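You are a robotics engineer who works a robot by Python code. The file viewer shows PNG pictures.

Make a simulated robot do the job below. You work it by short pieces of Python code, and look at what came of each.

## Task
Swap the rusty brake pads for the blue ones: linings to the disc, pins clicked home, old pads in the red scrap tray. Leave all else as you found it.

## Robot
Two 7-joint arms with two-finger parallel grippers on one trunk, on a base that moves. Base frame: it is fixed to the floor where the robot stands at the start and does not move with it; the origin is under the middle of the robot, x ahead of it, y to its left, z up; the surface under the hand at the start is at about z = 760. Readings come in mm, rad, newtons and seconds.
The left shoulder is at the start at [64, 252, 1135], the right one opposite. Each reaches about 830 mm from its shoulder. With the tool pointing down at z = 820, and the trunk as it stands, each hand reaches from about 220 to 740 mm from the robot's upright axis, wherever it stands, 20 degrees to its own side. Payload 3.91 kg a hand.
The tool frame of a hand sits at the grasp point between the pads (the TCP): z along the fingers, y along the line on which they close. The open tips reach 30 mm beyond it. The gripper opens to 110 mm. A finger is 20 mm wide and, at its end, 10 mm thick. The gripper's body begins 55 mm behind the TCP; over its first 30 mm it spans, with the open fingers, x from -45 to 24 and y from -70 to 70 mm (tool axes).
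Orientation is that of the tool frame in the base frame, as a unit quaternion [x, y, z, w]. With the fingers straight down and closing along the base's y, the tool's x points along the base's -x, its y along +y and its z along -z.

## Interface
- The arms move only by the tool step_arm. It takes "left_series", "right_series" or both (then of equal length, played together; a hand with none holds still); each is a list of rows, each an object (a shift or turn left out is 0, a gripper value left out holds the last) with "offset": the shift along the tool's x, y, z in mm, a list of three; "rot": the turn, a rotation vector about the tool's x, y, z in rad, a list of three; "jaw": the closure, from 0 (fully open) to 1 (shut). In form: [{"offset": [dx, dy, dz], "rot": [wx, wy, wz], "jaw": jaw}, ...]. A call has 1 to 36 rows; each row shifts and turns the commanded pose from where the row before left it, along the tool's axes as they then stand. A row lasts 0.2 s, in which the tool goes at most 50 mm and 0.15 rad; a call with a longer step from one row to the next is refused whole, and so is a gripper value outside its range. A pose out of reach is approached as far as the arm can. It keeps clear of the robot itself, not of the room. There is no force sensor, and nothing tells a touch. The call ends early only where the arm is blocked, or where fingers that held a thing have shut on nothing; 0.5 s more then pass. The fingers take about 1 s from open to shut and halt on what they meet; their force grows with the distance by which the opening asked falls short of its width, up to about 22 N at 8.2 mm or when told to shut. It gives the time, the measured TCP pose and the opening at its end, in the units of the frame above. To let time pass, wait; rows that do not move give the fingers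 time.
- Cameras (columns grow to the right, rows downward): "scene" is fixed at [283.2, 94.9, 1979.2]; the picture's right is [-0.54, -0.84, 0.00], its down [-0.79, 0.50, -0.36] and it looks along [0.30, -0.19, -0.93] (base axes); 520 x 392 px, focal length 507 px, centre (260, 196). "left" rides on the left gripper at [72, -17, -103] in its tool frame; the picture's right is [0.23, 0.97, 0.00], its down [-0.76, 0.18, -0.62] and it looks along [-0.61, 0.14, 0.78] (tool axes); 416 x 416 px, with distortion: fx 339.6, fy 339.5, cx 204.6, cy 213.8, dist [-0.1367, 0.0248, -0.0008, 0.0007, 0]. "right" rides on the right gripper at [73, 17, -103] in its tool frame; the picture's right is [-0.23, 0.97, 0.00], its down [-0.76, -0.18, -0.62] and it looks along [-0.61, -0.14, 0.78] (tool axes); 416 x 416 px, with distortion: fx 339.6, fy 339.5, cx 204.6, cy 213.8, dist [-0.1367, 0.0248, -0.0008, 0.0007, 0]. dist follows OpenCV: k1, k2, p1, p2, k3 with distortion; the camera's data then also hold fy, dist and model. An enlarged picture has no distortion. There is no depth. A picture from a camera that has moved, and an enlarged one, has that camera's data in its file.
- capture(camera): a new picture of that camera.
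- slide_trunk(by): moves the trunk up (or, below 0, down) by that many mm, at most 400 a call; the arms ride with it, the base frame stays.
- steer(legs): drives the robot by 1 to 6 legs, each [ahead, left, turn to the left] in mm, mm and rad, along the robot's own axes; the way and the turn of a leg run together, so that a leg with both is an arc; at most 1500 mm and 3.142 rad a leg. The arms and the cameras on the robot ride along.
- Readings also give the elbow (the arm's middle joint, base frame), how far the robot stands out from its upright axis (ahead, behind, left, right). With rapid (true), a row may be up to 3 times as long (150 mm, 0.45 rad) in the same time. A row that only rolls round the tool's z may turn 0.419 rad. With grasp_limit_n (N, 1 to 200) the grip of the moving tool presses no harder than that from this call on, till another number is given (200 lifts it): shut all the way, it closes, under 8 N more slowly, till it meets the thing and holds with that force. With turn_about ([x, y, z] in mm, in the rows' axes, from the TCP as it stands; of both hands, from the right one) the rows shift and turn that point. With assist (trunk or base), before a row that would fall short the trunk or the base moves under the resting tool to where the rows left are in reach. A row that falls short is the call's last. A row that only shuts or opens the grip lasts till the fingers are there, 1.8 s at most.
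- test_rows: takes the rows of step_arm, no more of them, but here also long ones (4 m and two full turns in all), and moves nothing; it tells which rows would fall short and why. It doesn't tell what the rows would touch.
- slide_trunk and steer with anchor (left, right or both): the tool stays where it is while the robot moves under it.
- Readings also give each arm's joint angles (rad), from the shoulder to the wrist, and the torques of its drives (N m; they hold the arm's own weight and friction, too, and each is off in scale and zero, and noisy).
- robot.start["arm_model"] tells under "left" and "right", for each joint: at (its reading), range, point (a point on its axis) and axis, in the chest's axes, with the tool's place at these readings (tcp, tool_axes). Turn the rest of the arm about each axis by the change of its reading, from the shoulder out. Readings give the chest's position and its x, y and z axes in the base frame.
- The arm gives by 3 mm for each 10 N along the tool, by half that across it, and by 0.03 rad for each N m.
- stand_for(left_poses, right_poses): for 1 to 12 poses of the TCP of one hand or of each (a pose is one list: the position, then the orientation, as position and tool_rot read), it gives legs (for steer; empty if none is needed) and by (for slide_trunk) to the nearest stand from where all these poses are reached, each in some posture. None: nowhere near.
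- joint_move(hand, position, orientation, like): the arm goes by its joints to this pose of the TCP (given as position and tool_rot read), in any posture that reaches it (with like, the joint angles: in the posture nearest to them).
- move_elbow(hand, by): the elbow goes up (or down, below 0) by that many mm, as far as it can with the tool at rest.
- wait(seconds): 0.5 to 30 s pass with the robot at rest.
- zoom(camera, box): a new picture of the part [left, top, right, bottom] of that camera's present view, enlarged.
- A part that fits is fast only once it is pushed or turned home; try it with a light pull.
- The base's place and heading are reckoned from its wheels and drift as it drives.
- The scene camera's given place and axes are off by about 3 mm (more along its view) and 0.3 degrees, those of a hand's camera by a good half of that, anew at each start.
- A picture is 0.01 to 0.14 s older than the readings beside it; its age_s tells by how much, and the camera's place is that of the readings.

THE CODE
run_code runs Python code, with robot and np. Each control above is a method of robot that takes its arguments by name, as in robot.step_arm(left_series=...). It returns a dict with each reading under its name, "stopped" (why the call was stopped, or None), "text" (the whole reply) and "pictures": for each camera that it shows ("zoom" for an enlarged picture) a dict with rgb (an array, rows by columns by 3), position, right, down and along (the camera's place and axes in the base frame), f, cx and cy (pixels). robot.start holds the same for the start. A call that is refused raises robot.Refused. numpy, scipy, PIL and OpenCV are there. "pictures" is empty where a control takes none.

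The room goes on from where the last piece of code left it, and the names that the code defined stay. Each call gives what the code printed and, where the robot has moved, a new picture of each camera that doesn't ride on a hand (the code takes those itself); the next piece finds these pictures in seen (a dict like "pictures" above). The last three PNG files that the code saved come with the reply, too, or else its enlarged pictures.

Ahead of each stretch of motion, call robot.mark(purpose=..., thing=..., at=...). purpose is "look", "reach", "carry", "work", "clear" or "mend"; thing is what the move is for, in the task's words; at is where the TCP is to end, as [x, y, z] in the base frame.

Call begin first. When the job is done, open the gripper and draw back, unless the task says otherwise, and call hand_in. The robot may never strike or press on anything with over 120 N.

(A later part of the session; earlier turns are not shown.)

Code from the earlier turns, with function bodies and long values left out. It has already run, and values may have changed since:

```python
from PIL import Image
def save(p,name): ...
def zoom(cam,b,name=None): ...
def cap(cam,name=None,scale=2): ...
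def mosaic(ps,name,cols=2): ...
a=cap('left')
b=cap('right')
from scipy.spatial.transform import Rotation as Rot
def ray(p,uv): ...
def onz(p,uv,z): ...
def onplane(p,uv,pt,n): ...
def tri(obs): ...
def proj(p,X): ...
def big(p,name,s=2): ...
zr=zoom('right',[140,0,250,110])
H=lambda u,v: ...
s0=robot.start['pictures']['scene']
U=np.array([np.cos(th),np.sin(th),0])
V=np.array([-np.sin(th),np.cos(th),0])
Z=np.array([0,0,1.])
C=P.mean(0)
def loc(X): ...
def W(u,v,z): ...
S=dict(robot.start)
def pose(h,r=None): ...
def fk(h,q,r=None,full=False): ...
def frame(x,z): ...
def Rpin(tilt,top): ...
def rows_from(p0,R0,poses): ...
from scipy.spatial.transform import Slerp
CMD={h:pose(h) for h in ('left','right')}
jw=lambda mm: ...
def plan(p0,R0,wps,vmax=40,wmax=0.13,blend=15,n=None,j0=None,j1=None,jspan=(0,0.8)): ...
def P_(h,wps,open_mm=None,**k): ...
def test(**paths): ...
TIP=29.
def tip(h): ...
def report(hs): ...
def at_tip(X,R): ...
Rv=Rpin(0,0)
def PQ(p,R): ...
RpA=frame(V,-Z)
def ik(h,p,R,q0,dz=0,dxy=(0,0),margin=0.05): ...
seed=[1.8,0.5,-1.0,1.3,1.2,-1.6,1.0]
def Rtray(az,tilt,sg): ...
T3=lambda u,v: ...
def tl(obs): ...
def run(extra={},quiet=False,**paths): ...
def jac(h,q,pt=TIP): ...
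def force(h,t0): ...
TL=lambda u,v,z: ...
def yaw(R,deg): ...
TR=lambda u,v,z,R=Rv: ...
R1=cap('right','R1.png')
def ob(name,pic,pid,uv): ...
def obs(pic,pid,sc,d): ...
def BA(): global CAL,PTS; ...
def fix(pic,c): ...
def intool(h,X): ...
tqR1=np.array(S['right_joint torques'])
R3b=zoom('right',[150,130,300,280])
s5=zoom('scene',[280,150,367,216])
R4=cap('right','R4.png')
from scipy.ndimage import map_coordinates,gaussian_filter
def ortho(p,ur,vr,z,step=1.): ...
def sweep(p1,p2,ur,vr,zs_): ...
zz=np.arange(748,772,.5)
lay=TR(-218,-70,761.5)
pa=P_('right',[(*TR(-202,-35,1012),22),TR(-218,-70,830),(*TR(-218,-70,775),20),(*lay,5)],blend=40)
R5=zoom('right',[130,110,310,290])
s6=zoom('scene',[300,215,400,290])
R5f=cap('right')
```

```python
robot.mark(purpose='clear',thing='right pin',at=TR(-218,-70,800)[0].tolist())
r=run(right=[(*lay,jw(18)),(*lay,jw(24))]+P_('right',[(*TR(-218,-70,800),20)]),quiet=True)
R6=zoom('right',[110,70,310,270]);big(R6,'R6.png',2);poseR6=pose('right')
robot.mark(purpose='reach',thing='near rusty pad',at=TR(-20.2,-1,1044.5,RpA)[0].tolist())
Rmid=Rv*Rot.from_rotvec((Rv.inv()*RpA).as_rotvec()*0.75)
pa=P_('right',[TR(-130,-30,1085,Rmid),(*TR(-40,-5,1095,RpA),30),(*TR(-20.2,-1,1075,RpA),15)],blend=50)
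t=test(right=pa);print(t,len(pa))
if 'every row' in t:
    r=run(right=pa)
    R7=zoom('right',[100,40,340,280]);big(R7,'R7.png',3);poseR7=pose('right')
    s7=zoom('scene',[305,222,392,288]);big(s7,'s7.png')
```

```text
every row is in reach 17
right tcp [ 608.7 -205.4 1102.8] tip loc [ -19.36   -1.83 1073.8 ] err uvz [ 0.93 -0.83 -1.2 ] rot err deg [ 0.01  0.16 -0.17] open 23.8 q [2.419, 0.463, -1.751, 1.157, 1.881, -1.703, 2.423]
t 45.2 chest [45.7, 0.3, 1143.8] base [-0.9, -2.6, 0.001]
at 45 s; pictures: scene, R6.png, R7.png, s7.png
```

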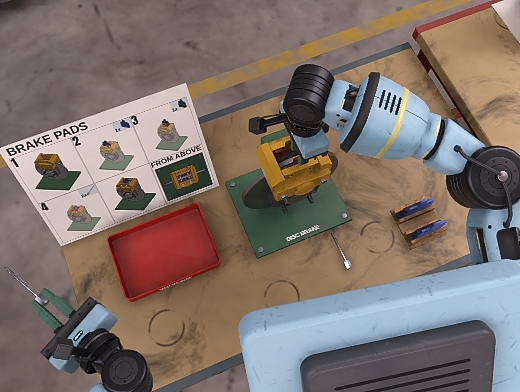

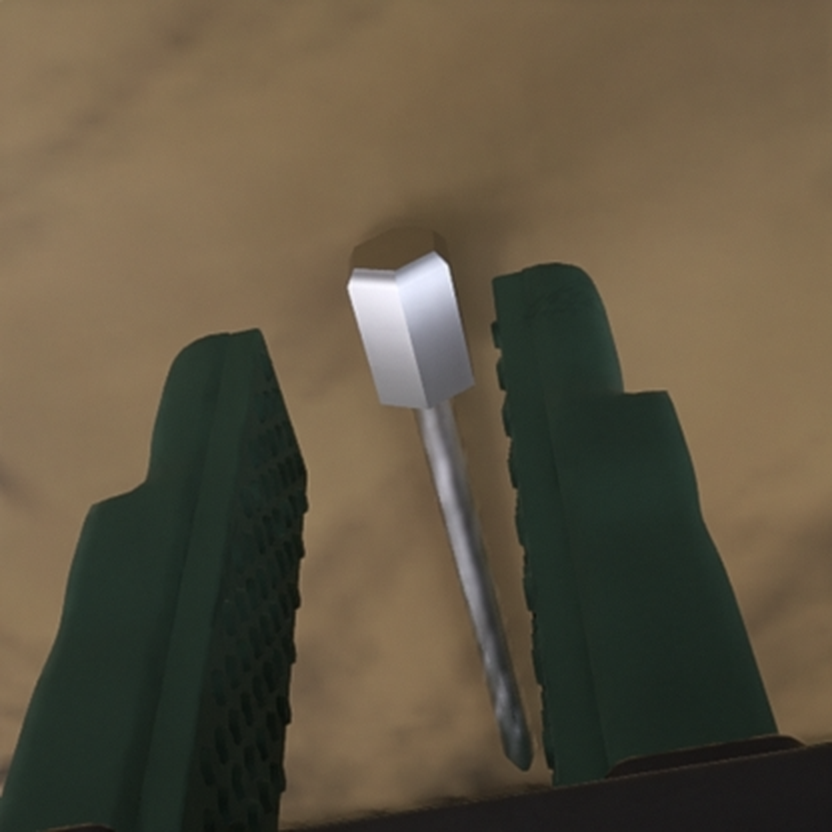

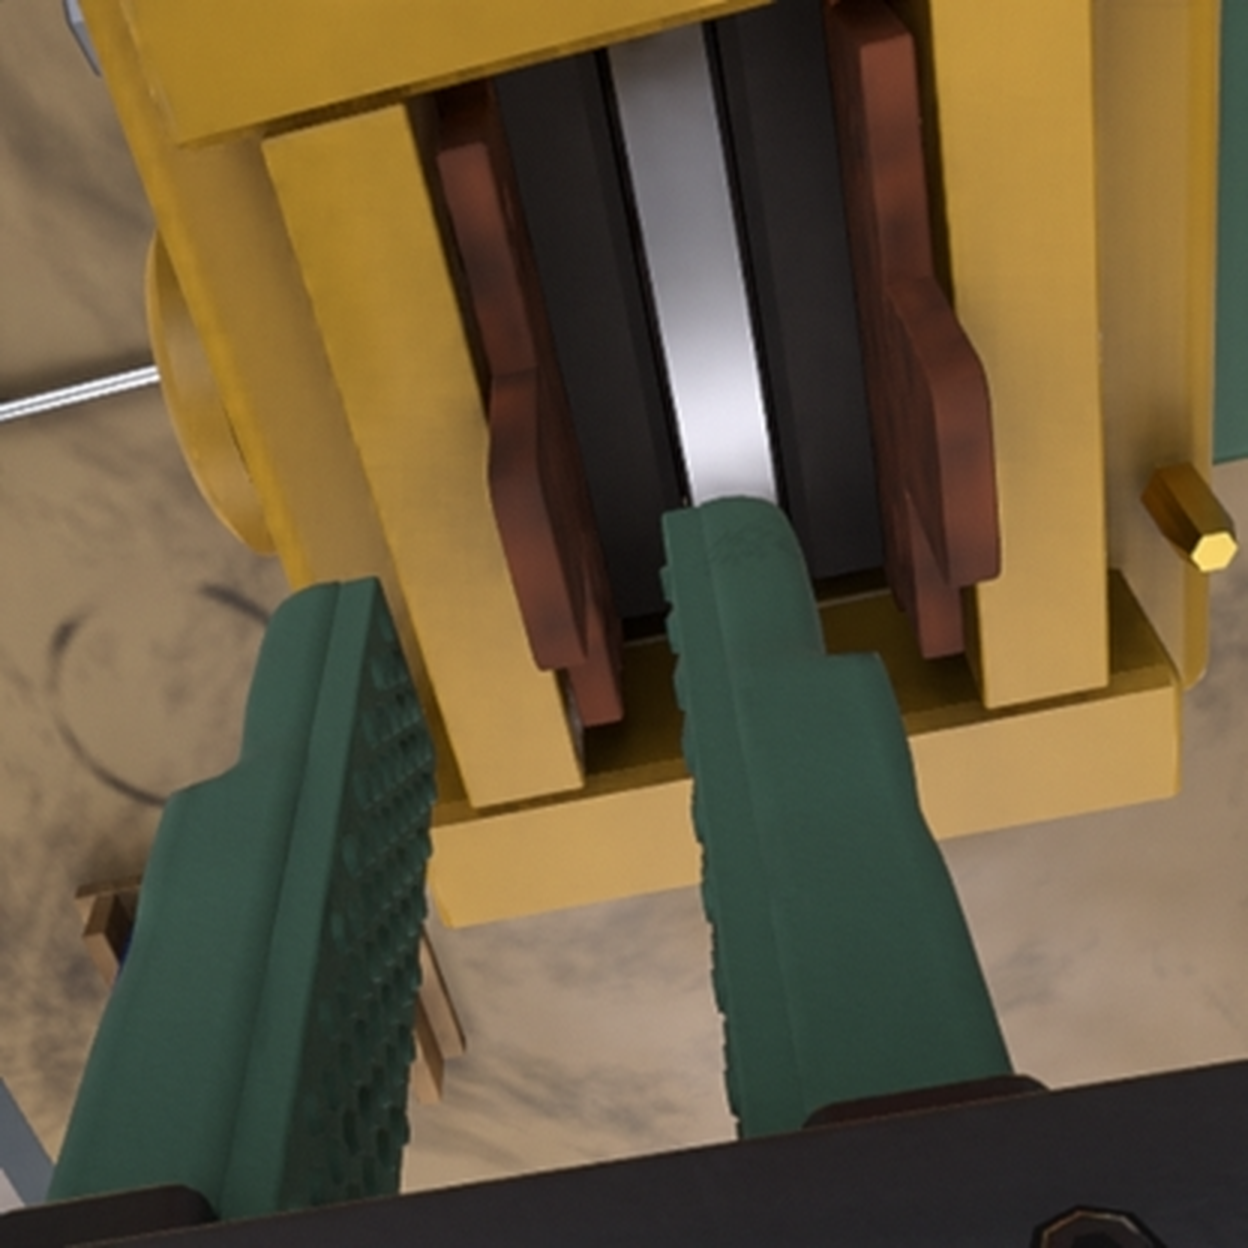

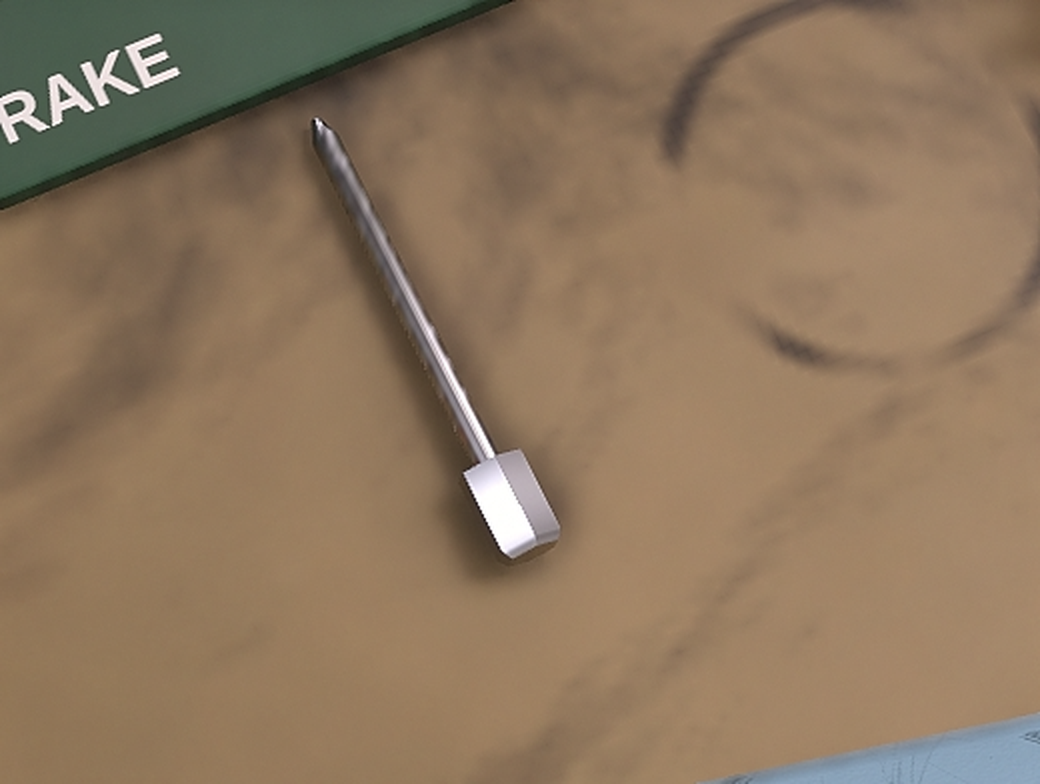

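```python
c=fix(R7,'R')
for n,uv in {'nwf+':(262,142),'nwb+':(404,104),'nwf-':(472,808),'nwb-':(585,787),'fwf-':(985,709),'fwb-':(1109,685)}.items(): print(n,loc(onz(c,T3(*uv),1041)))
for n,uv,z in [('tab near a',(538,668),1062.5),('tab near b',(585,662),1062.5),('sh a',(438,153),1037.5),('sh b',(486,141),1037.5),('sh c',(622,720),1037.5),('far sh a',(862,45),1037.5),('far sh b',(912,33),1037.5),('far sh c',(922,659),1037.5),('disc',(608,48),1003),('disc',(703,24),1003),('disc',(692,505),1003),('disc',(777,500),1003)]: print(n,loc(onz(c,T3(*uv),z)))
g=TR(-20.6,-0.8,1045,RpA)
r=run(right=P_('right',[(*g,14)])+[(*g,None),(*g,1.0)])
tq=np.array(S['right_joint torques']);gN=pose('right')
R8=zoom('right',[100,20,340,260]);big(R8,'R8.png',2)
robot.mark(purpose='work',thing='near rusty pad',at=TR(-20.6,-0.8,1135,RpA)[0].tolist())
r=run(right=P_('right',[(*TR(-20.6,-0.8,1070,RpA),7)]))
print(force('right',tq))
R9=zoom('right',[100,20,340,260]);big(R9,'R9.png',2)
```

```text
nwf+ [ -37.21   36.9  1041.  ]
nwb+ [ -23.53   37.02 1041.  ]
nwf- [ -37.47  -40.41 1041.  ]
nwb- [ -23.54  -40.53 1041.  ]
fwf- [  23.74  -40.46 1041.  ]
fwb- [  37.75  -40.46 1041.  ]
tab near a [ -22.3   -10.96 1062.5 ]
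tab near b [ -17.64  -11.36 1062.5 ]
sh a [ -22.04   31.42 1037.5 ]
sh b [ -17.35   31.41 1037.5 ]
sh c [ -17.67  -34.52 1037.5 ]
far sh a [  18.1   31.5 1037.5]
far sh b [  22.64   31.45 1037.5 ]
far sh c [  17.68  -34.34 1037.5 ]
disc [  -4.89   29.41 1003.  ]
disc [   5.69   29.36 1003.  ]
disc [  -5.28  -26.02 1003.  ]
disc [   5.61  -27.86 1003.  ]
right tcp [ 607.8 -204.8 1073. ] tip loc [ -20.3    -1.43 1044.  ] err uvz [ 0.34 -0.58 -1.  ] rot err deg [-0.07  0.09 -0.17] open 4.5 q [2.374, 0.485, -1.754, 1.21, 1.854, -1.653, 2.447]
t 47.0 chest [45.7, 0.3, 1143.8] base [-0.9, -2.6, 0.001]
right tcp [ 608.  -205.3 1098.1] tip loc [ -20.06   -1.85 1069.1 ] err uvz [ 0.62 -1.04 -0.9 ] rot err deg [ 0.01  0.16 -0.17] open 4.5 q [2.402, 0.469, -1.733, 1.169, 1.864, -1.703, 2.431]
t 48.5 chest [45.8, 0.2, 1143.8] base [-0.9, -2.6, 0.001]
(array([0.42, 0.22, 2.9 ]), array([ 0.18, -0.27, -0.36, -0.12, -0.04, -0.14,  0.02]))
at 49 s; pictures: scene, R8.png, R9.png
```

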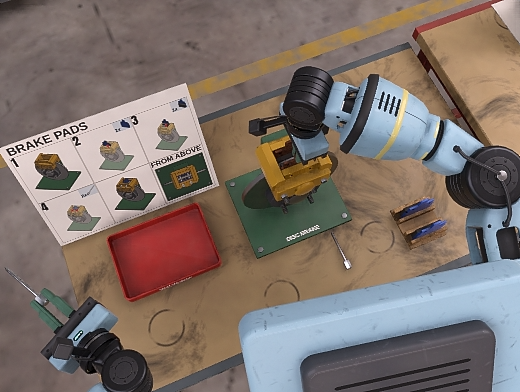

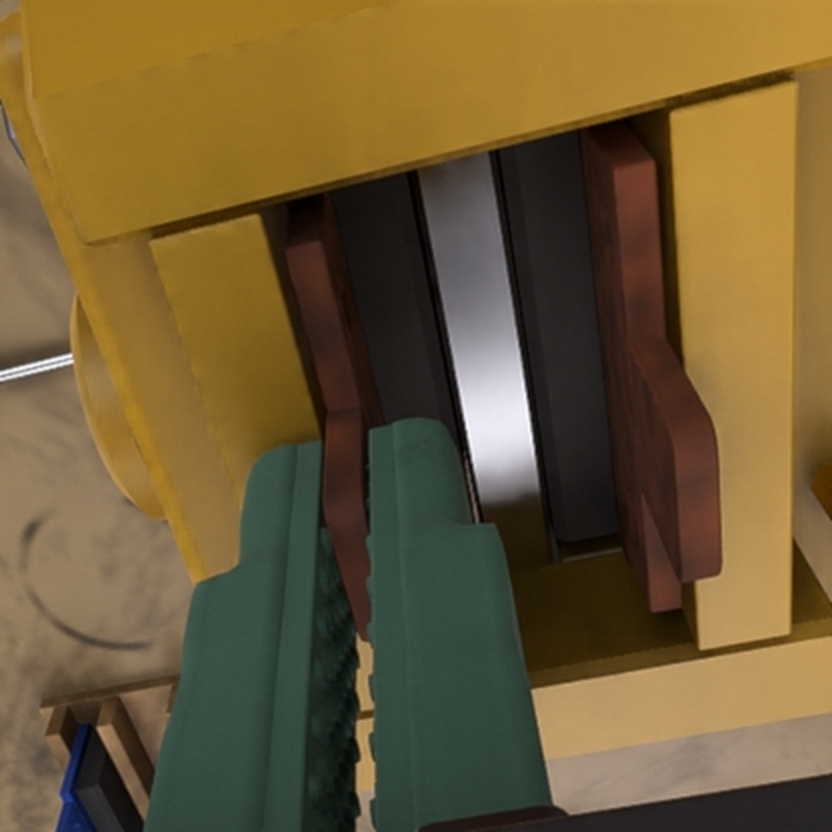

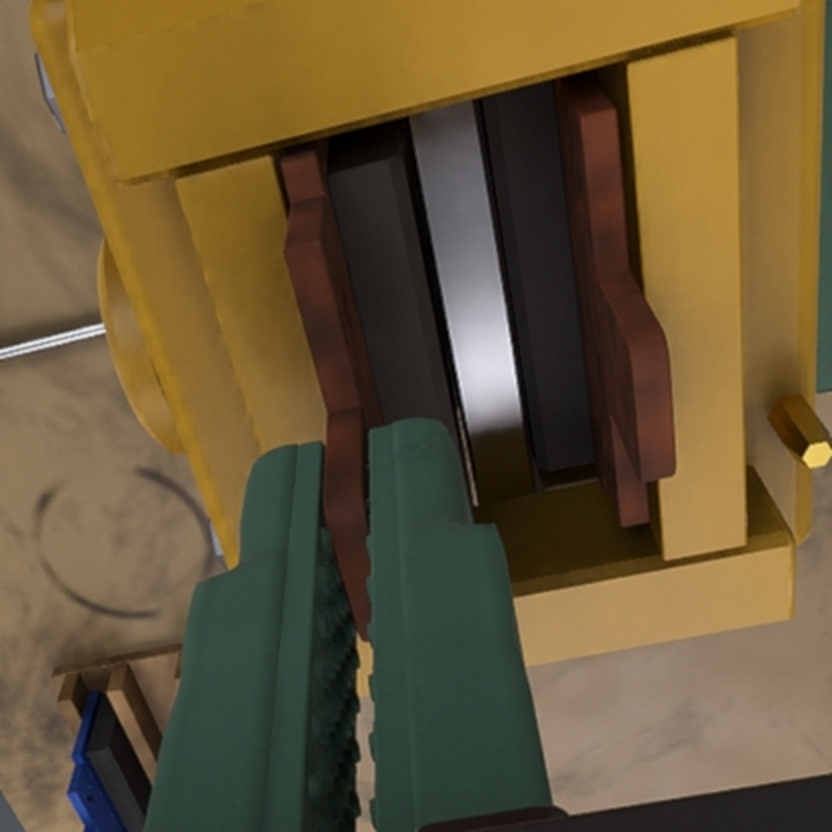

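```python
s8=zoom('scene',[90,175,260,303]);big(s8,'s8.png')
im=Image.fromarray(a['rgb'][100:260,170:350]).resize((900,800),Image.LANCZOS);im.save('a.png')
s9=zoom('scene',[252,122,342,190]);big(s9,'s9.png')
```

```text
at 49 s; pictures: s8.png, a.png, s9.png
```

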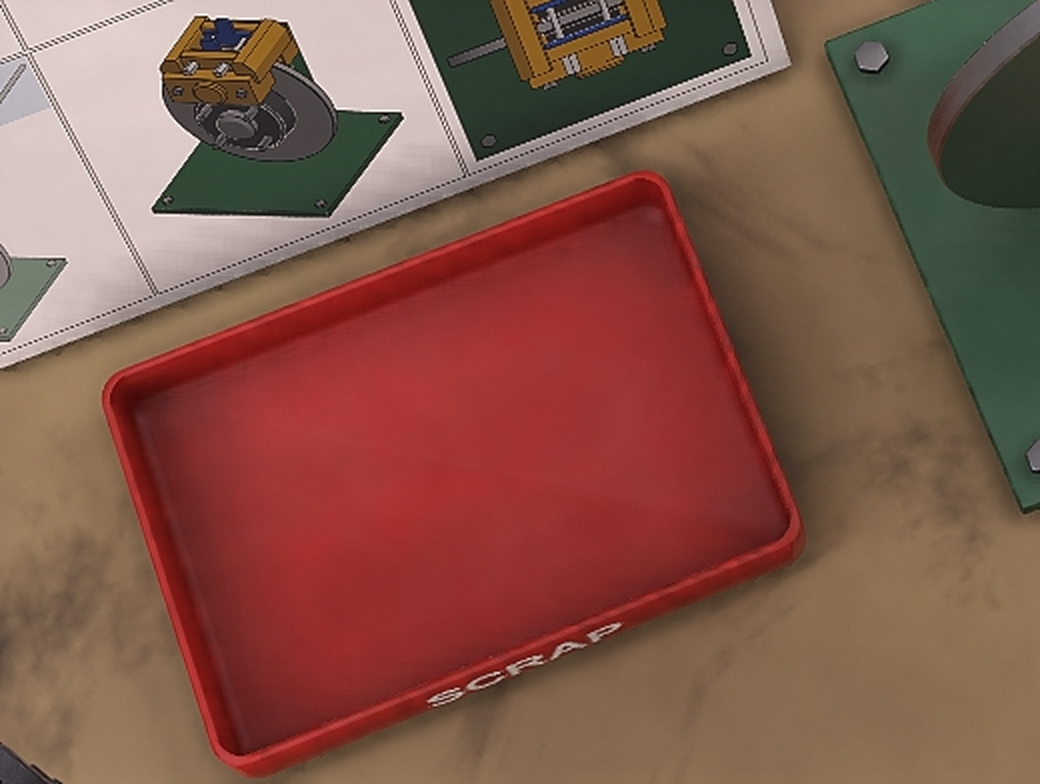

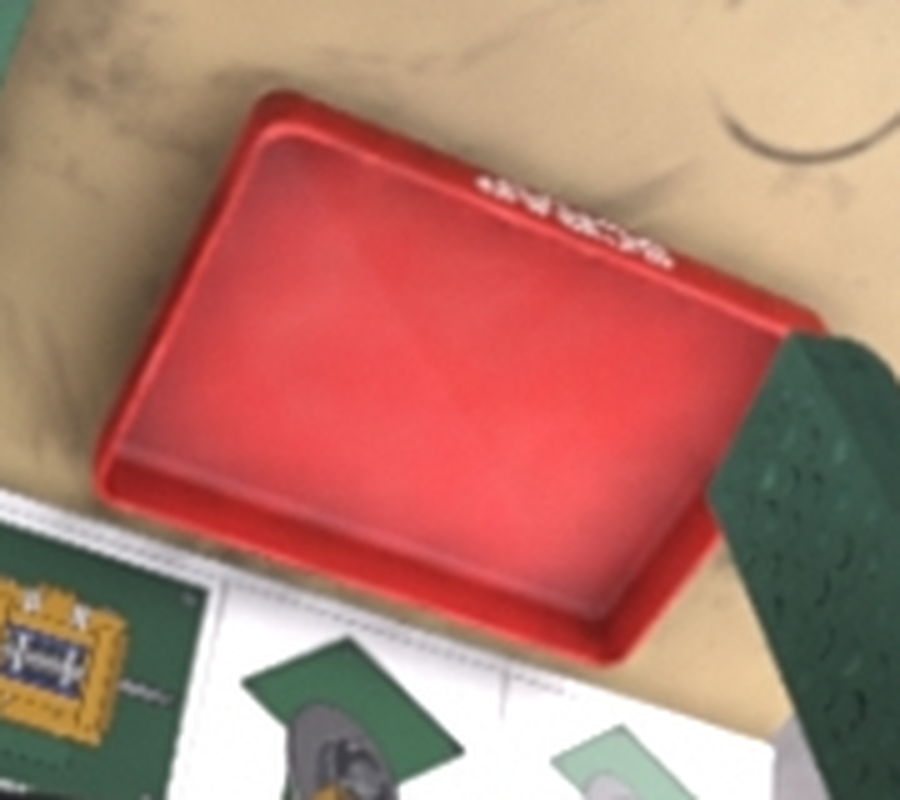

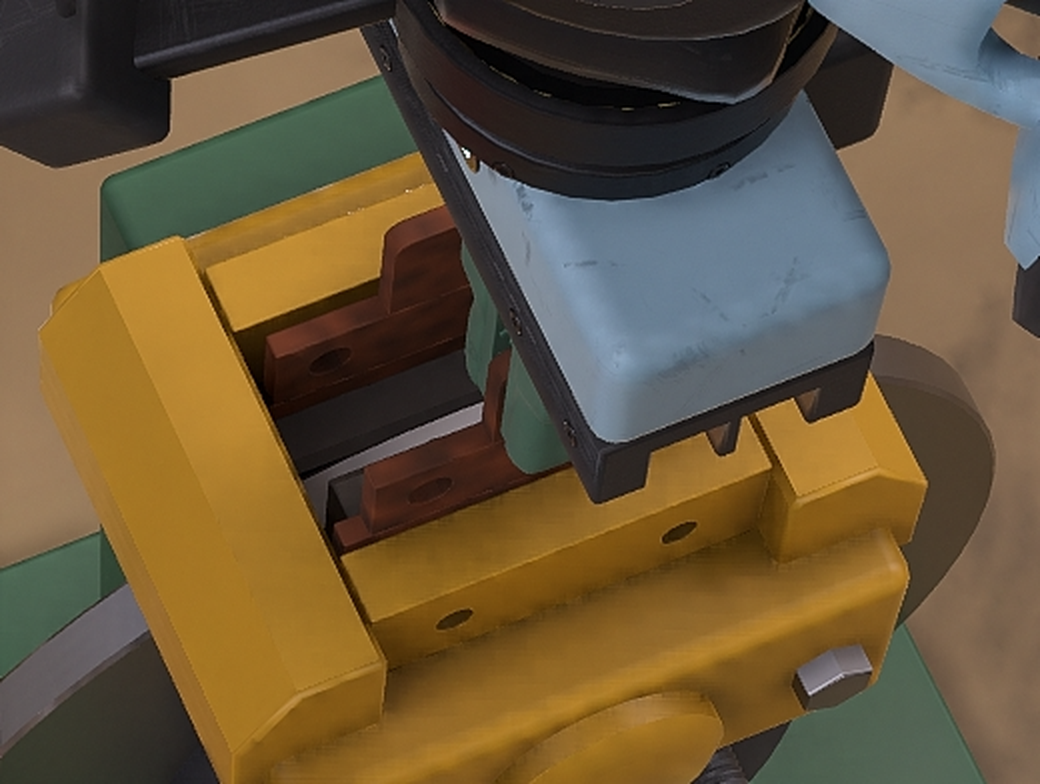

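```python
A5=lambda u,v:(170+u/5,100+v/5)
for s,l in [((663,175),(100,497)),((105,383),(615,664)),((797,531),(270,127)),((803,557),(270,92))]:
    print(tl([(fix(s8,'S'),H(*s)),(fix(a,'L'),A5(*l))]))
PADB=70.
def tray_path(u0,v_,az=10,tilt=50):
    Rt=Rtray(az,tilt,1);sl=Slerp([0,1],Rot.concatenate([RpA,Rt]))
    end=W(22,v_,767)-Rt.apply([0,0,TIP+PADB])
    return [(*TR(u0,-0.8,1100,RpA),14),(*TR(u0,-0.8,1142,RpA),22),(W(-45,150,1160),sl(0.15),35),(W(-70,v_-50,1000),sl(0.75)),(end+45*Z,Rt,35),(end,Rt,14)],end,Rt
for v_,az,tilt in [(390,10,50),(390,20,50),(285,10,50),(285,20,50)]:
    w,end,Rt=tray_path(-20.6,v_,az,tilt)
    pa=P_('right',w,blend=60);print(v_,az,len(pa),test(right=pa))
    q,e,el=ik('right',end,Rt,seed);print(q,loc(el),loc(fk('right',q,full=True)[2][5]))
print(np.array([loc(e[0]+e[1].apply([0,0,99])) for e in pa]))
```

```text
(array([ 62.04, 213.19, 812.8 ]), array([1.08, 1.08]))
(array([ 71.98, 447.69, 793.29]), array([1.49, 1.49]))
(array([-88.32, 214.72, 792.24]), array([0.35, 0.35]))
(array([-91.73, 215.32, 767.72]), array([1.53, 1.53]))
390 10 24 every row is in reach
[ 1.46 -0.32 -1.21  0.84  0.06 -1.06  2.66] [-311.03   34.    975.92] [-186.46  315.52  952.84]
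390 20 24 every row is in reach
[ 1.44 -0.2  -1.18  0.98  0.16 -0.97  2.46] [-298.5    -0.25  962.18] [-170.37  280.46  952.84]
285 10 22 every row is in reach
[ 1.17 -0.07 -0.89  1.36 -0.1  -1.21  2.36] [-334.38  -53.75  893.01] [-186.46  210.54  952.83]
285 20 22 every row is in reach
[ 1.18  0.03 -0.9   1.42  0.09 -1.11  2.2 ] [-322.87  -86.46  894.18] [-170.37  175.47  952.83]
[[ -20.6    -0.8  1004.65]
 [ -20.6    -0.8  1013.95]
 [ -20.6    -0.8  1030.77]
 [ -20.6    -0.8  1048.64]
 [ -21.69    5.97 1067.66]
 [ -23.1    32.03 1069.7 ]
 [ -25.8    67.21 1067.32]
 [ -28.59  102.76 1064.68]
 [ -31.46  135.54 1055.36]
 [ -29.94  163.98 1037.76]
 [ -25.09  188.27 1012.61]
 [ -21.08  211.25  982.24]
 [ -17.41  233.86  953.75]
 [ -11.3   252.73  926.56]
 [  -4.97  265.25  896.12]
 [   4.41  273.37  864.79]
 [  14.46  279.91  834.97]
 [  20.26  284.17  816.94]
 [  21.86  284.94  797.21]
 [  22.    285.    780.95]
 [  22.    285.    771.65]
 [  22.    285.    767.  ]]
at 49 s; pictures: scene
```

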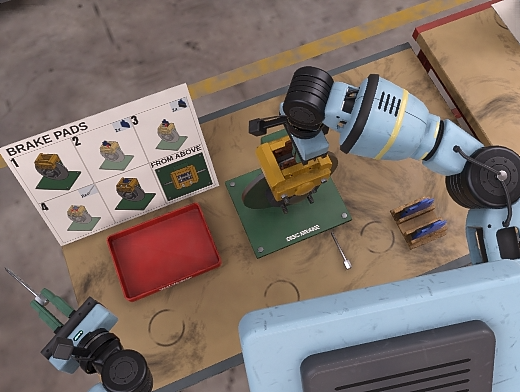

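```python
def tray_path(u0,v_,az=10,tilt=50):
    Rt=Rtray(az,tilt,1);sl=Slerp([0,1],Rot.concatenate([RpA,Rt]))
    end=W(22,v_,767)-Rt.apply([0,0,TIP+PADB])
    return [(*TR(u0,-0.6,1105,RpA),14),(*TR(u0,-0.6,1142,RpA),22),(W(-50,140,1160),sl(0.2),35),(W(-80,230,1000),sl(0.85)),(end+45*Z,Rt,35),(end,Rt,14)],end,Rt
def boxd(P,lo,hi): return np.linalg.norm(np.maximum(0,np.maximum(np.array(lo)-P,P-np.array(hi))),axis=-1).min()
w,end,Rt=tray_path(-20.6,375)
pa=P_('right',w,blend=60);t=test(right=pa);print(t)
q=S['right_joint angles'];pl,Rl=pose('left');mins=[]
for e in pa:
    q,err,el=ik('right',e[0],e[1],q);wr=fk('right',q,full=True)[2][5]
    fa=loc(el+np.linspace(0,1,12)[:,None]*(wr-el))
    cam=e[0]+e[1].apply([80,17,-110])
    mins.append([boxd(fa,[-68,-68,760],[70,68,1042]),boxd(Rl.inv().apply(np.array([cam,wr])-pl),[-50,-70,-240],[90,70,30])])
print(np.array(mins).T)
if 'every row' in t and np.min(mins)>90:
    robot.mark(purpose='carry',thing='near rusty pad',at=end.tolist())
    r=run(right=pa)
    big(cap('right'),'R8.png',2)
    big(zoom('scene',[90,175,260,303]),'s8.png')
```

```text
every row is in reach
[[241.06 248.39 261.1  273.9  288.08 292.98 292.36 292.33 288.22 277.02 254.88 208.13 161.83 154.87 161.34 168.96 175.18 181.7  188.39 193.17 196.95
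  199.7  201.32 202.15]
 [370.82 370.73 370.75 371.47 370.81 351.81 317.89 283.77 250.1  218.47 190.33 166.86 144.2  123.53 104.67  92.26  89.04  95.12 108.85 121.39 136.87
  151.64 160.4  164.79]]
at 49 s; pictures: scene
```

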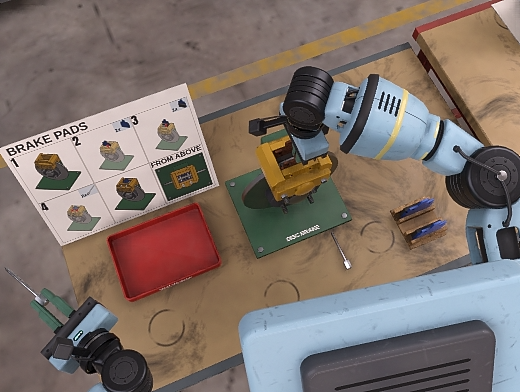

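```python
robot.mark(purpose='carry',thing='near rusty pad',at=end.tolist())
r=run(right=pa)
Rt1=cap('right');big(Rt1,'R8.png',2)
st1=zoom('scene',[90,175,260,303]);big(st1,'s8.png')
print(S['right_joint torques'])
```

```text
right tcp [635.7 145.5 832.7] tip loc [-30.41 356.19 814.26] err uvz [-2.05 -0.86  2.06] rot err deg [ 0.1  -0.5   0.05] open 4.5 q [1.545, -0.223, -1.4, 0.958, 0.202, -1.086, 2.787]
t 53.8 chest [45.2, 0.1, 1143.2] base [-1.0, -2.6, 0.001]
[16.98, -6.11, 4.86, 4.15, -0.4, 0.24, -0.09]
at 54 s; pictures: scene, R8.png, s8.png
```

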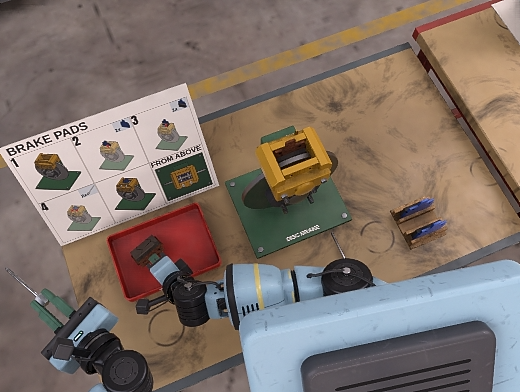

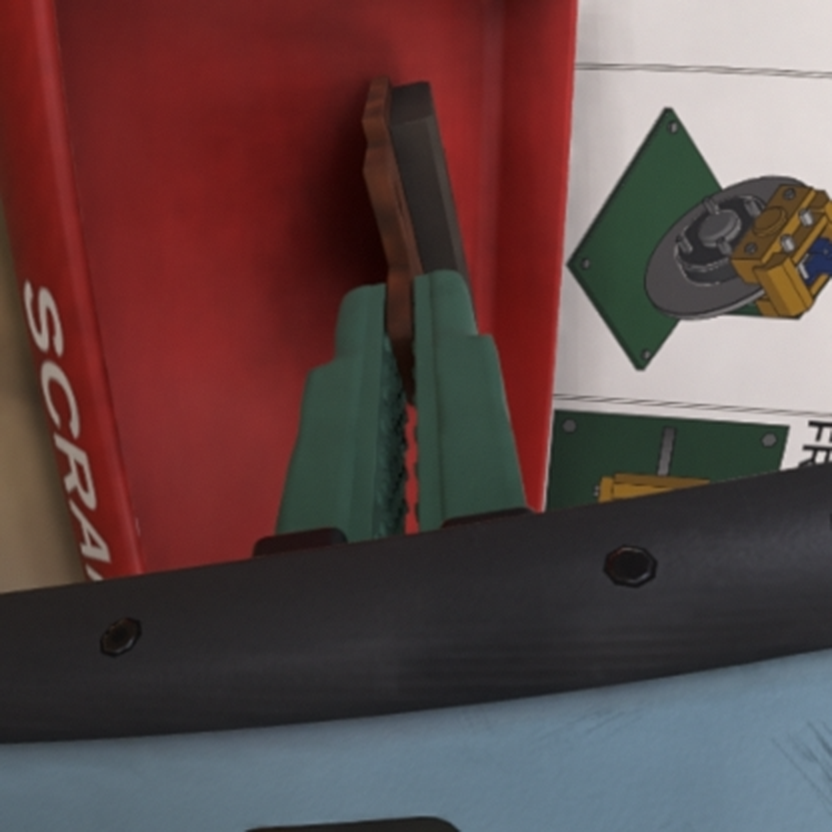

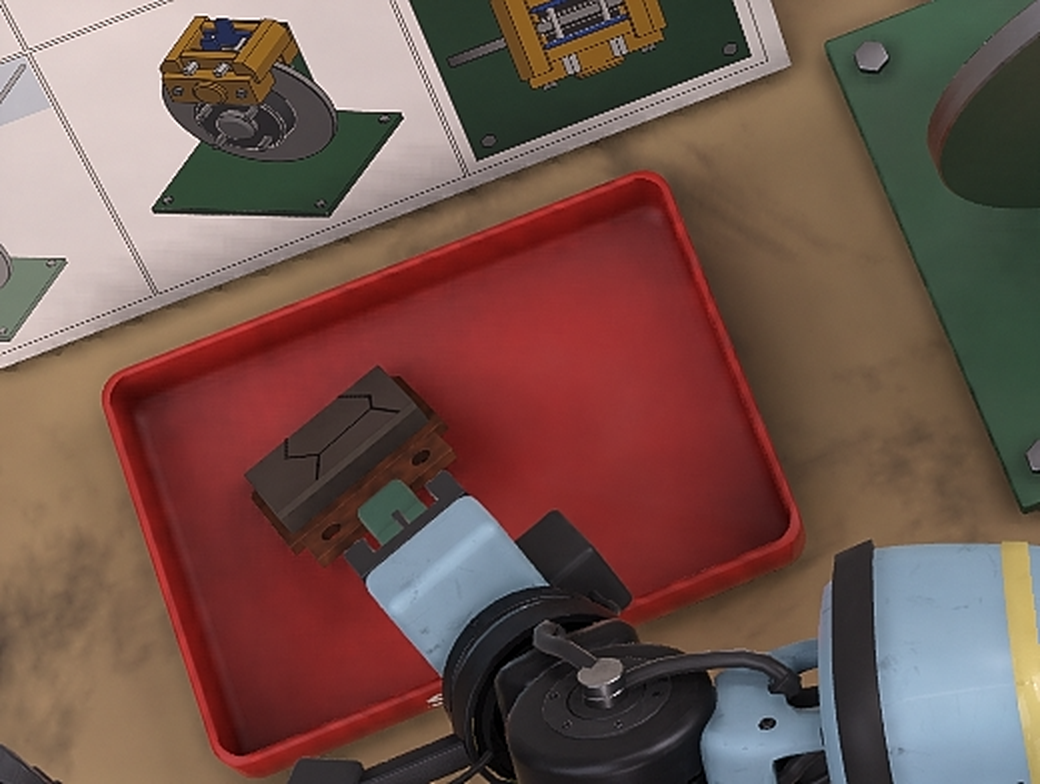

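```python
def release_tray(end,Rt):
    d=Rt.apply([0,0,1]);d[2]=0;d/=np.linalg.norm(d)
    robot.mark(purpose='clear',thing='rusty pad',at=(end-30*d).tolist())
    return run(right=[(end,Rt,jw(20)),(end-2*d,Rt,jw(30)),(end-7*d,Rt,jw(36)),(end-16*d,Rt,None),(end-28*d+3*Z,Rt,None),(end-38*d+15*Z,Rt,None)],quiet=True)
r=release_tray(end,Rt)
g=TR(20.0,-0.8,1045,RpA)
sl=Slerp([0,1],Rot.concatenate([RpA,Rt]))
pa=P_('right',[(CMD['right'][0]+50*Z-10*V,Rt),(W(-85,230,1000),sl(0.85)),(W(-30,120,1130),sl(0.2)),(*TR(20,-0.8,1100,RpA),35),(*g,14)],blend=35,open_mm=24)
t=test(right=pa);print(t);print(np.array([loc(e[0]+e[1].apply([0,0,29])) for e in pa])[-12:])
if 'every row' in t:
    robot.mark(purpose='reach',thing='far rusty pad',at=g[0].tolist())
    r=run(right=pa)
    R8=zoom('right',[100,20,340,260]);big(R8,'R8.png',2)
    big(zoom('scene',[90,175,260,303]),'s8.png',1)
```

```text
every row is in reach
[[ -41.01  166.88 1051.21]
 [ -32.8   143.46 1076.62]
 [ -24.54  118.53 1094.91]
 [ -13.11   88.75 1100.98]
 [  -1.6    57.63 1100.58]
 [   9.89   26.54 1100.25]
 [  15.24   10.7  1097.15]
 [  18.88    1.9  1087.53]
 [  20.     -0.8  1071.7 ]
 [  20.     -0.8  1058.35]
 [  20.     -0.8  1049.45]
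 [  20.     -0.8  1045.  ]]
right tcp [ 648.2 -211.4 1073.7] tip loc [  20.71   -1.07 1044.7 ] err uvz [ 0.67 -0.32 -0.3 ] rot err deg [ 0.07 -0.09 -0.01] open 24.1 q [2.133, 0.363, -1.269, 0.935, 1.438, -1.888, 2.304]
t 60.0 chest [47.6, 0.1, 1143.8] base [-0.9, -2.6, 0.001]
at 60 s; pictures: scene, R8.png, s8.png
```

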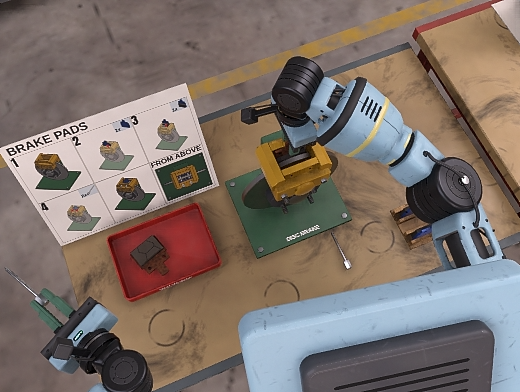

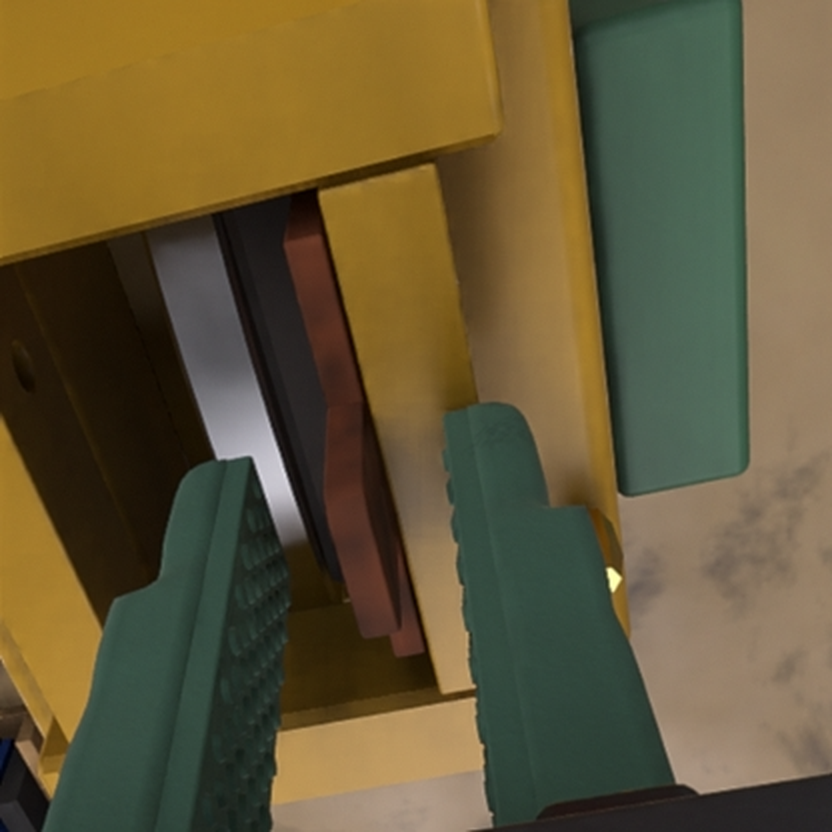

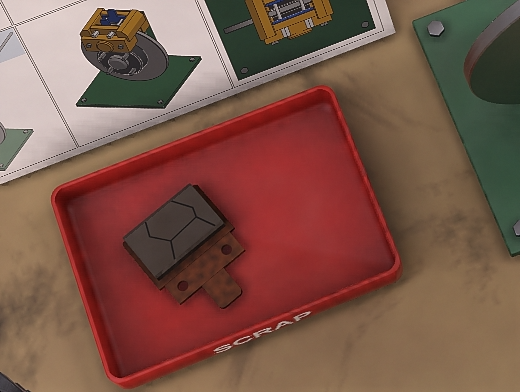

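```python
r=run(right=[(*g,1.0)])
w,end,Rt=tray_path(20.0,283,az=6)
end=end+10*Z;w[-1]=(end,Rt,14);w[-2]=(end+45*Z,Rt,35)
pa=P_('right',w,blend=60);t=test(right=pa);print(t)
print(np.array([loc(e[0]+e[1].apply([0,0,99])) for e in pa])[:12])
if 'every row' in t and 3<S['right_opening']<7:
    robot.mark(purpose='carry',thing='far rusty pad',at=end.tolist())
    r=run(right=pa)
    big(cap('right'),'R8.png',2)
    big(zoom('scene',[90,175,260,303]),'s8.png',1)
    sE=zoom('scene',[262,132,332,185]);big(sE,'s9.png')
```

```text
right tcp [ 648.2 -211.5 1073.9] tip loc [  20.65   -1.18 1044.9 ] err uvz [ 0.69 -0.42 -0.1 ] rot err deg [ 0.09  0.07 -0.01] open 4.7 q [2.133, 0.363, -1.269, 0.935, 1.436, -1.888, 2.302]
t 60.8 chest [47.5, 0.1, 1143.8] base [-0.9, -2.6, 0.001]
every row is in reach
[[  20.     -0.78  979.63]
 [  20.     -0.75  988.89]
 [  20.     -0.71 1002.78]
 [  20.     -0.66 1016.71]
 [  20.     -0.62 1033.68]
 [  20.     -0.6  1050.66]
 [  17.01    5.41 1068.62]
 [   8.52   30.48 1069.68]
 [  -3.15   62.08 1067.47]
 [ -14.97   94.   1065.24]
 [ -25.51  124.57 1057.03]
 [ -29.3   151.21 1040.7 ]]
right tcp [622.6  59.9 841.5] tip loc [-28.67 267.91 822.79] err uvz [ 0.98 -0.49  0.86] rot err deg [-0.11  0.17 -0.23] open 4.7 q [1.433, 0.026, -1.264, 1.356, 0.126, -1.286, 2.74]
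t 66.0 chest [47.6, 0.1, 1144.1] base [-0.9, -2.6, 0.001]
at 66 s; pictures: scene, R8.png, s8.png, s9.png
```

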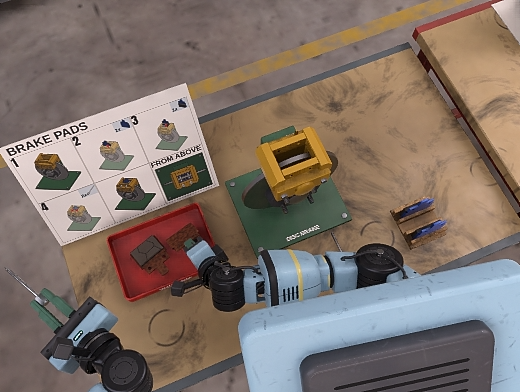

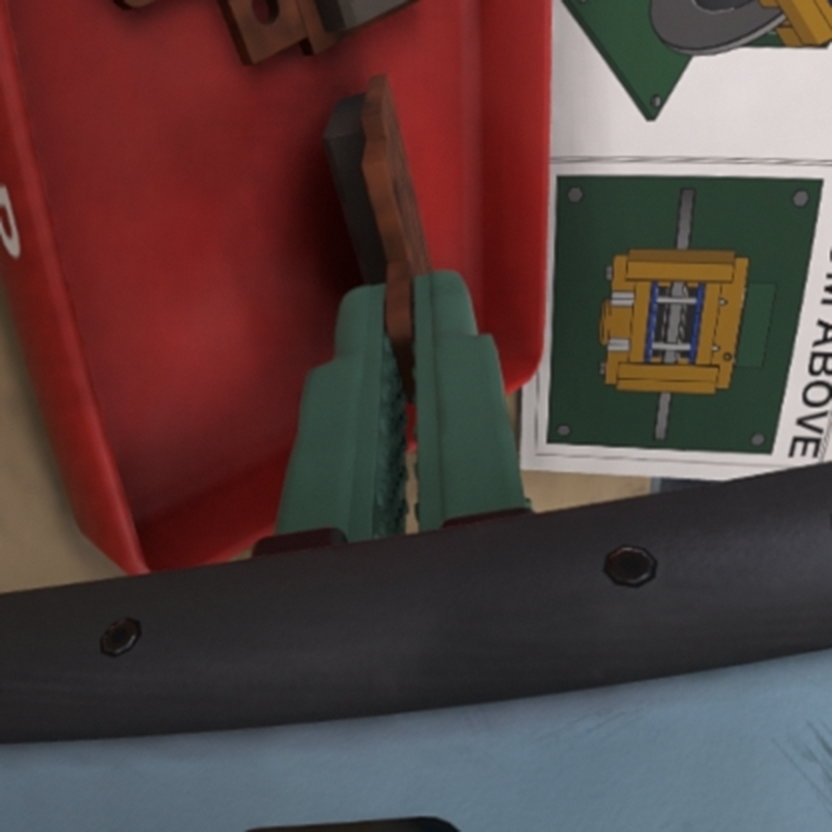

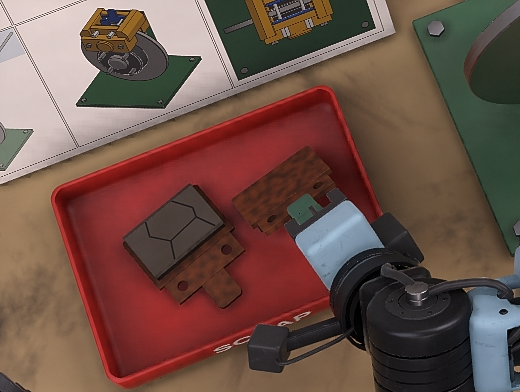

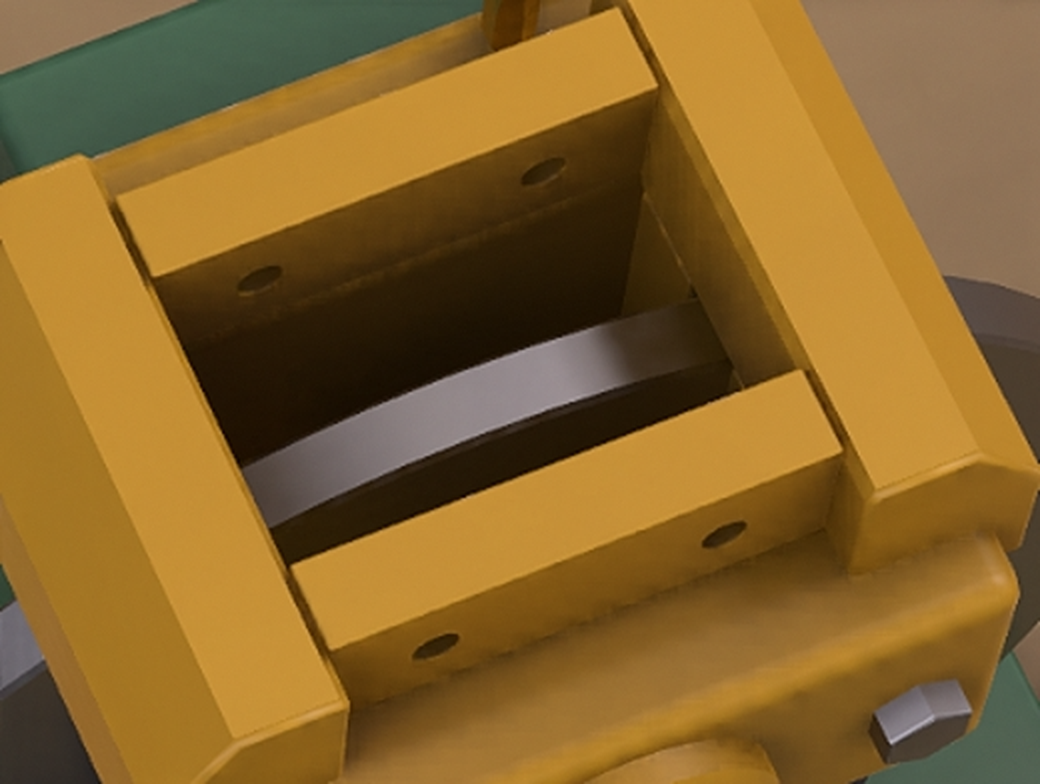

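```python
r=release_tray(end,Rt)
sl=Slerp([0,1],Rot.concatenate([RpA,Rt]))
pre=TR(-214.6,-282.9,872,RpA)
pa=P_('right',[(CMD['right'][0]+50*Z-35*U-10*V,Rt),(W(-190,120,950),sl(0.6)),(W(-205,-100,955),sl(0.1)),TR(-214.6,-282.9,915,RpA),(*pre,18)],blend=40,open_mm=24)
t=test(right=pa);print(t)
if 'every row' in t:
    robot.mark(purpose='reach',thing='first blue pad',at=TR(-214.6,-282.9,839,RpA)[0].tolist())
    r=run(right=pa)
    B1=zoom('right',[100,20,340,260]);big(B1,'B1.png',3);poseB1=pose('right')
    big(zoom('scene',[90,175,260,303]),'s8.png',1)
```

```text
every row is in reach
right tcp [ 369.3 -449.5  900.5] tip loc [-214.37 -282.6   871.5 ] err uvz [ 0.23  0.3  -0.5 ] rot err deg [ 0.    0.   -0.08] open 23.9 q [1.229, 1.571, -0.897, 2.117, 1.499, -1.45, 2.29]
t 72.4 chest [47.5, 0.1, 1143.9] base [-0.9, -2.6, 0.001]
at 72 s; pictures: scene, B1.png, s8.png
```

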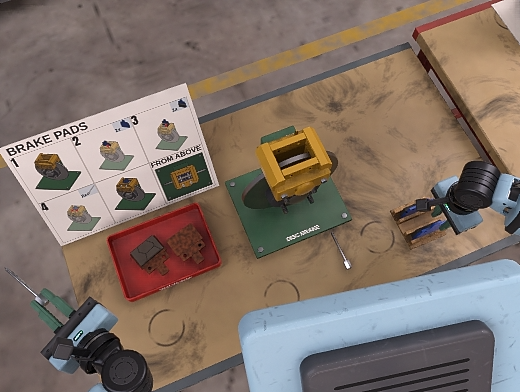

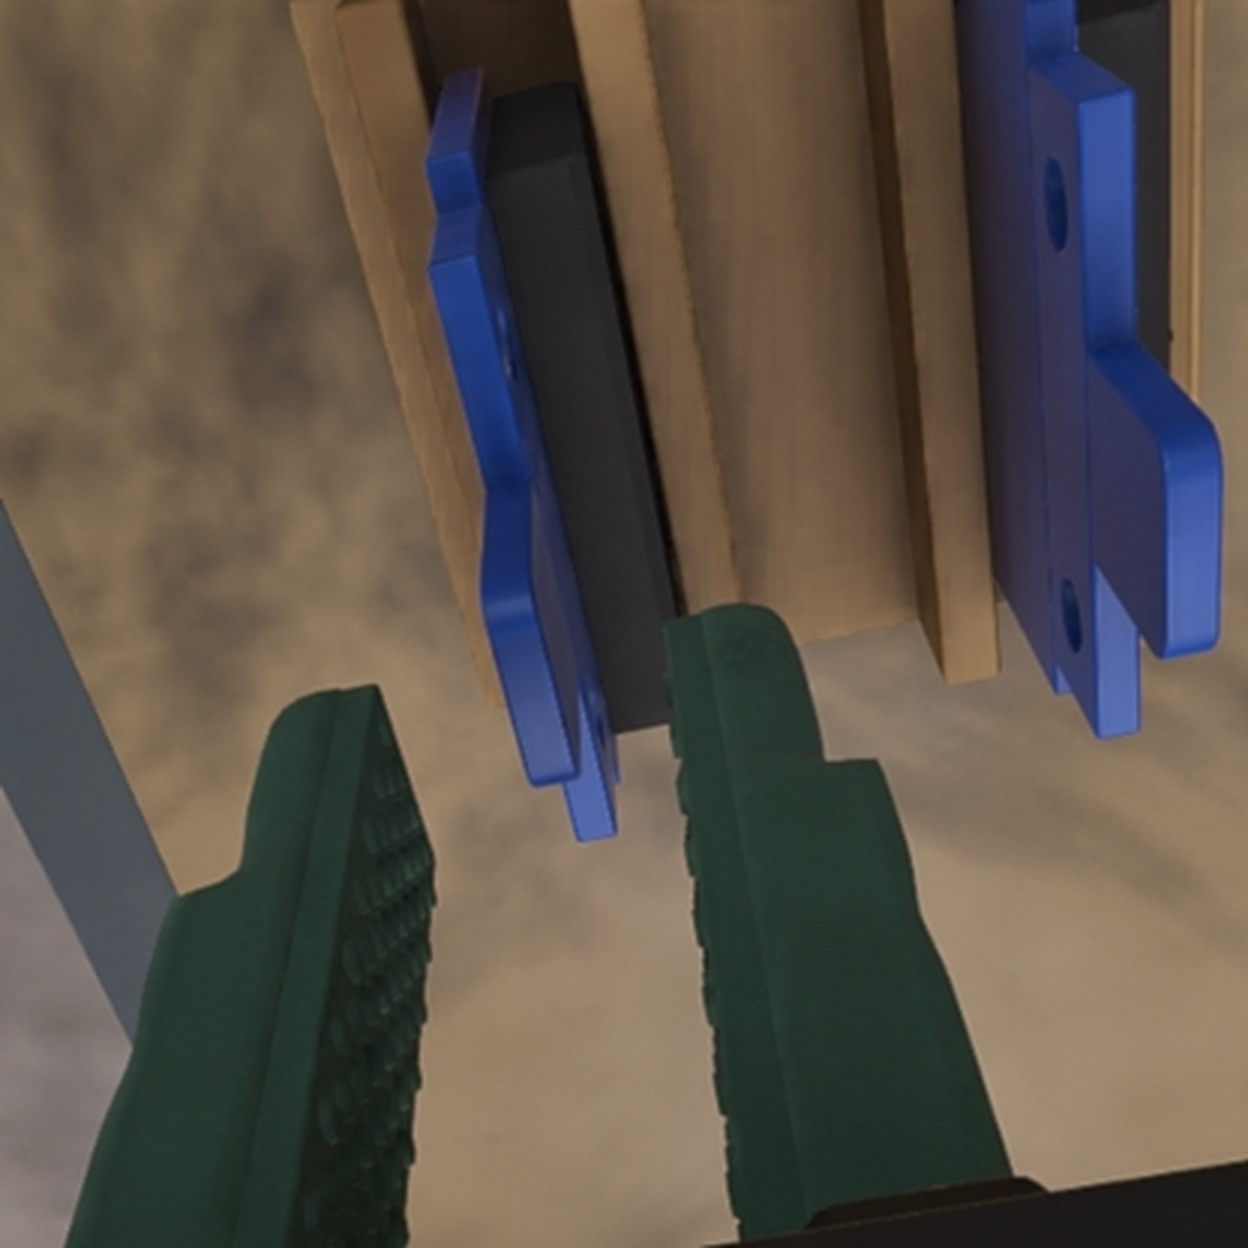

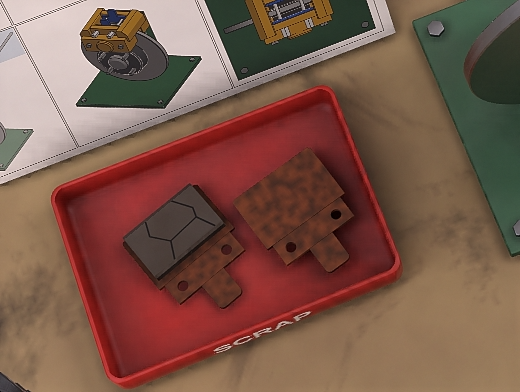

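```python
c=fix(B1,'R')
for z in (829,831,833):
    P=np.array([loc(onz(c,T3(*uv),z)) for uv in [(429,266),(475,256),(577,842),(616,837),(1078,101),(1135,89),(1097,739),(1140,732)]])
    print(z,P[:4].mean(0),P[:2,1].mean()-P[2:4,1].mean(),P[:2,0].mean()-P[2:4,0].mean(),P[4:].mean(0),P[4:6,1].mean()-P[6:,1].mean(),P[4:6,0].mean()-P[6:,0].mean())
for n,uv,r_ in [('fh+',(1056,204),(551,514)),('fh-',(1072,615),(292,532)),('fs+',(1078,101),(618,527)),('fs-',(1097,739),(224,553)),('ns+',(429,266),(608,101)),('ns-',(577,842),(172,133))]:
    print(n,tl([(c,T3(*uv)),(fix(zr,'R'),H(*r_))]))
```

```text
829 [-213.15 -284.18  829.  ] 68.54575827975137 0.10373578939999106 [-150.45 -284.05  829.  ] 68.52120599714758 0.02690724491566243
831 [-212.94 -283.32  831.  ] 67.75144263847989 0.10253368788195871 [-150.96 -283.19  831.  ] 67.72717487037539 0.026595440858983466
833 [-212.72 -282.46  833.  ] 66.95712699720832 0.1013315863639832 [-151.47 -282.33  833.  ] 66.93314374360321 0.02628363680233292
fh+ (array([-155.43, -259.57,  823.03]), array([1.42, 1.42]))
fh- (array([-155.57, -303.87,  824.16]), array([1.38, 1.38]))
fs+ (array([-155.35, -248.56,  832.99]), array([1.35, 1.35]))
fs- (array([-155.58, -314.65,  834.2 ]), array([1.36, 1.36]))
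ns+ (array([-216.26, -249.02,  829.15]), array([1.16, 1.16]))
ns- (array([-216.28, -315.16,  832.86]), array([1.3, 1.3]))
at 72 s; pictures: none, as the robot has not moved
```

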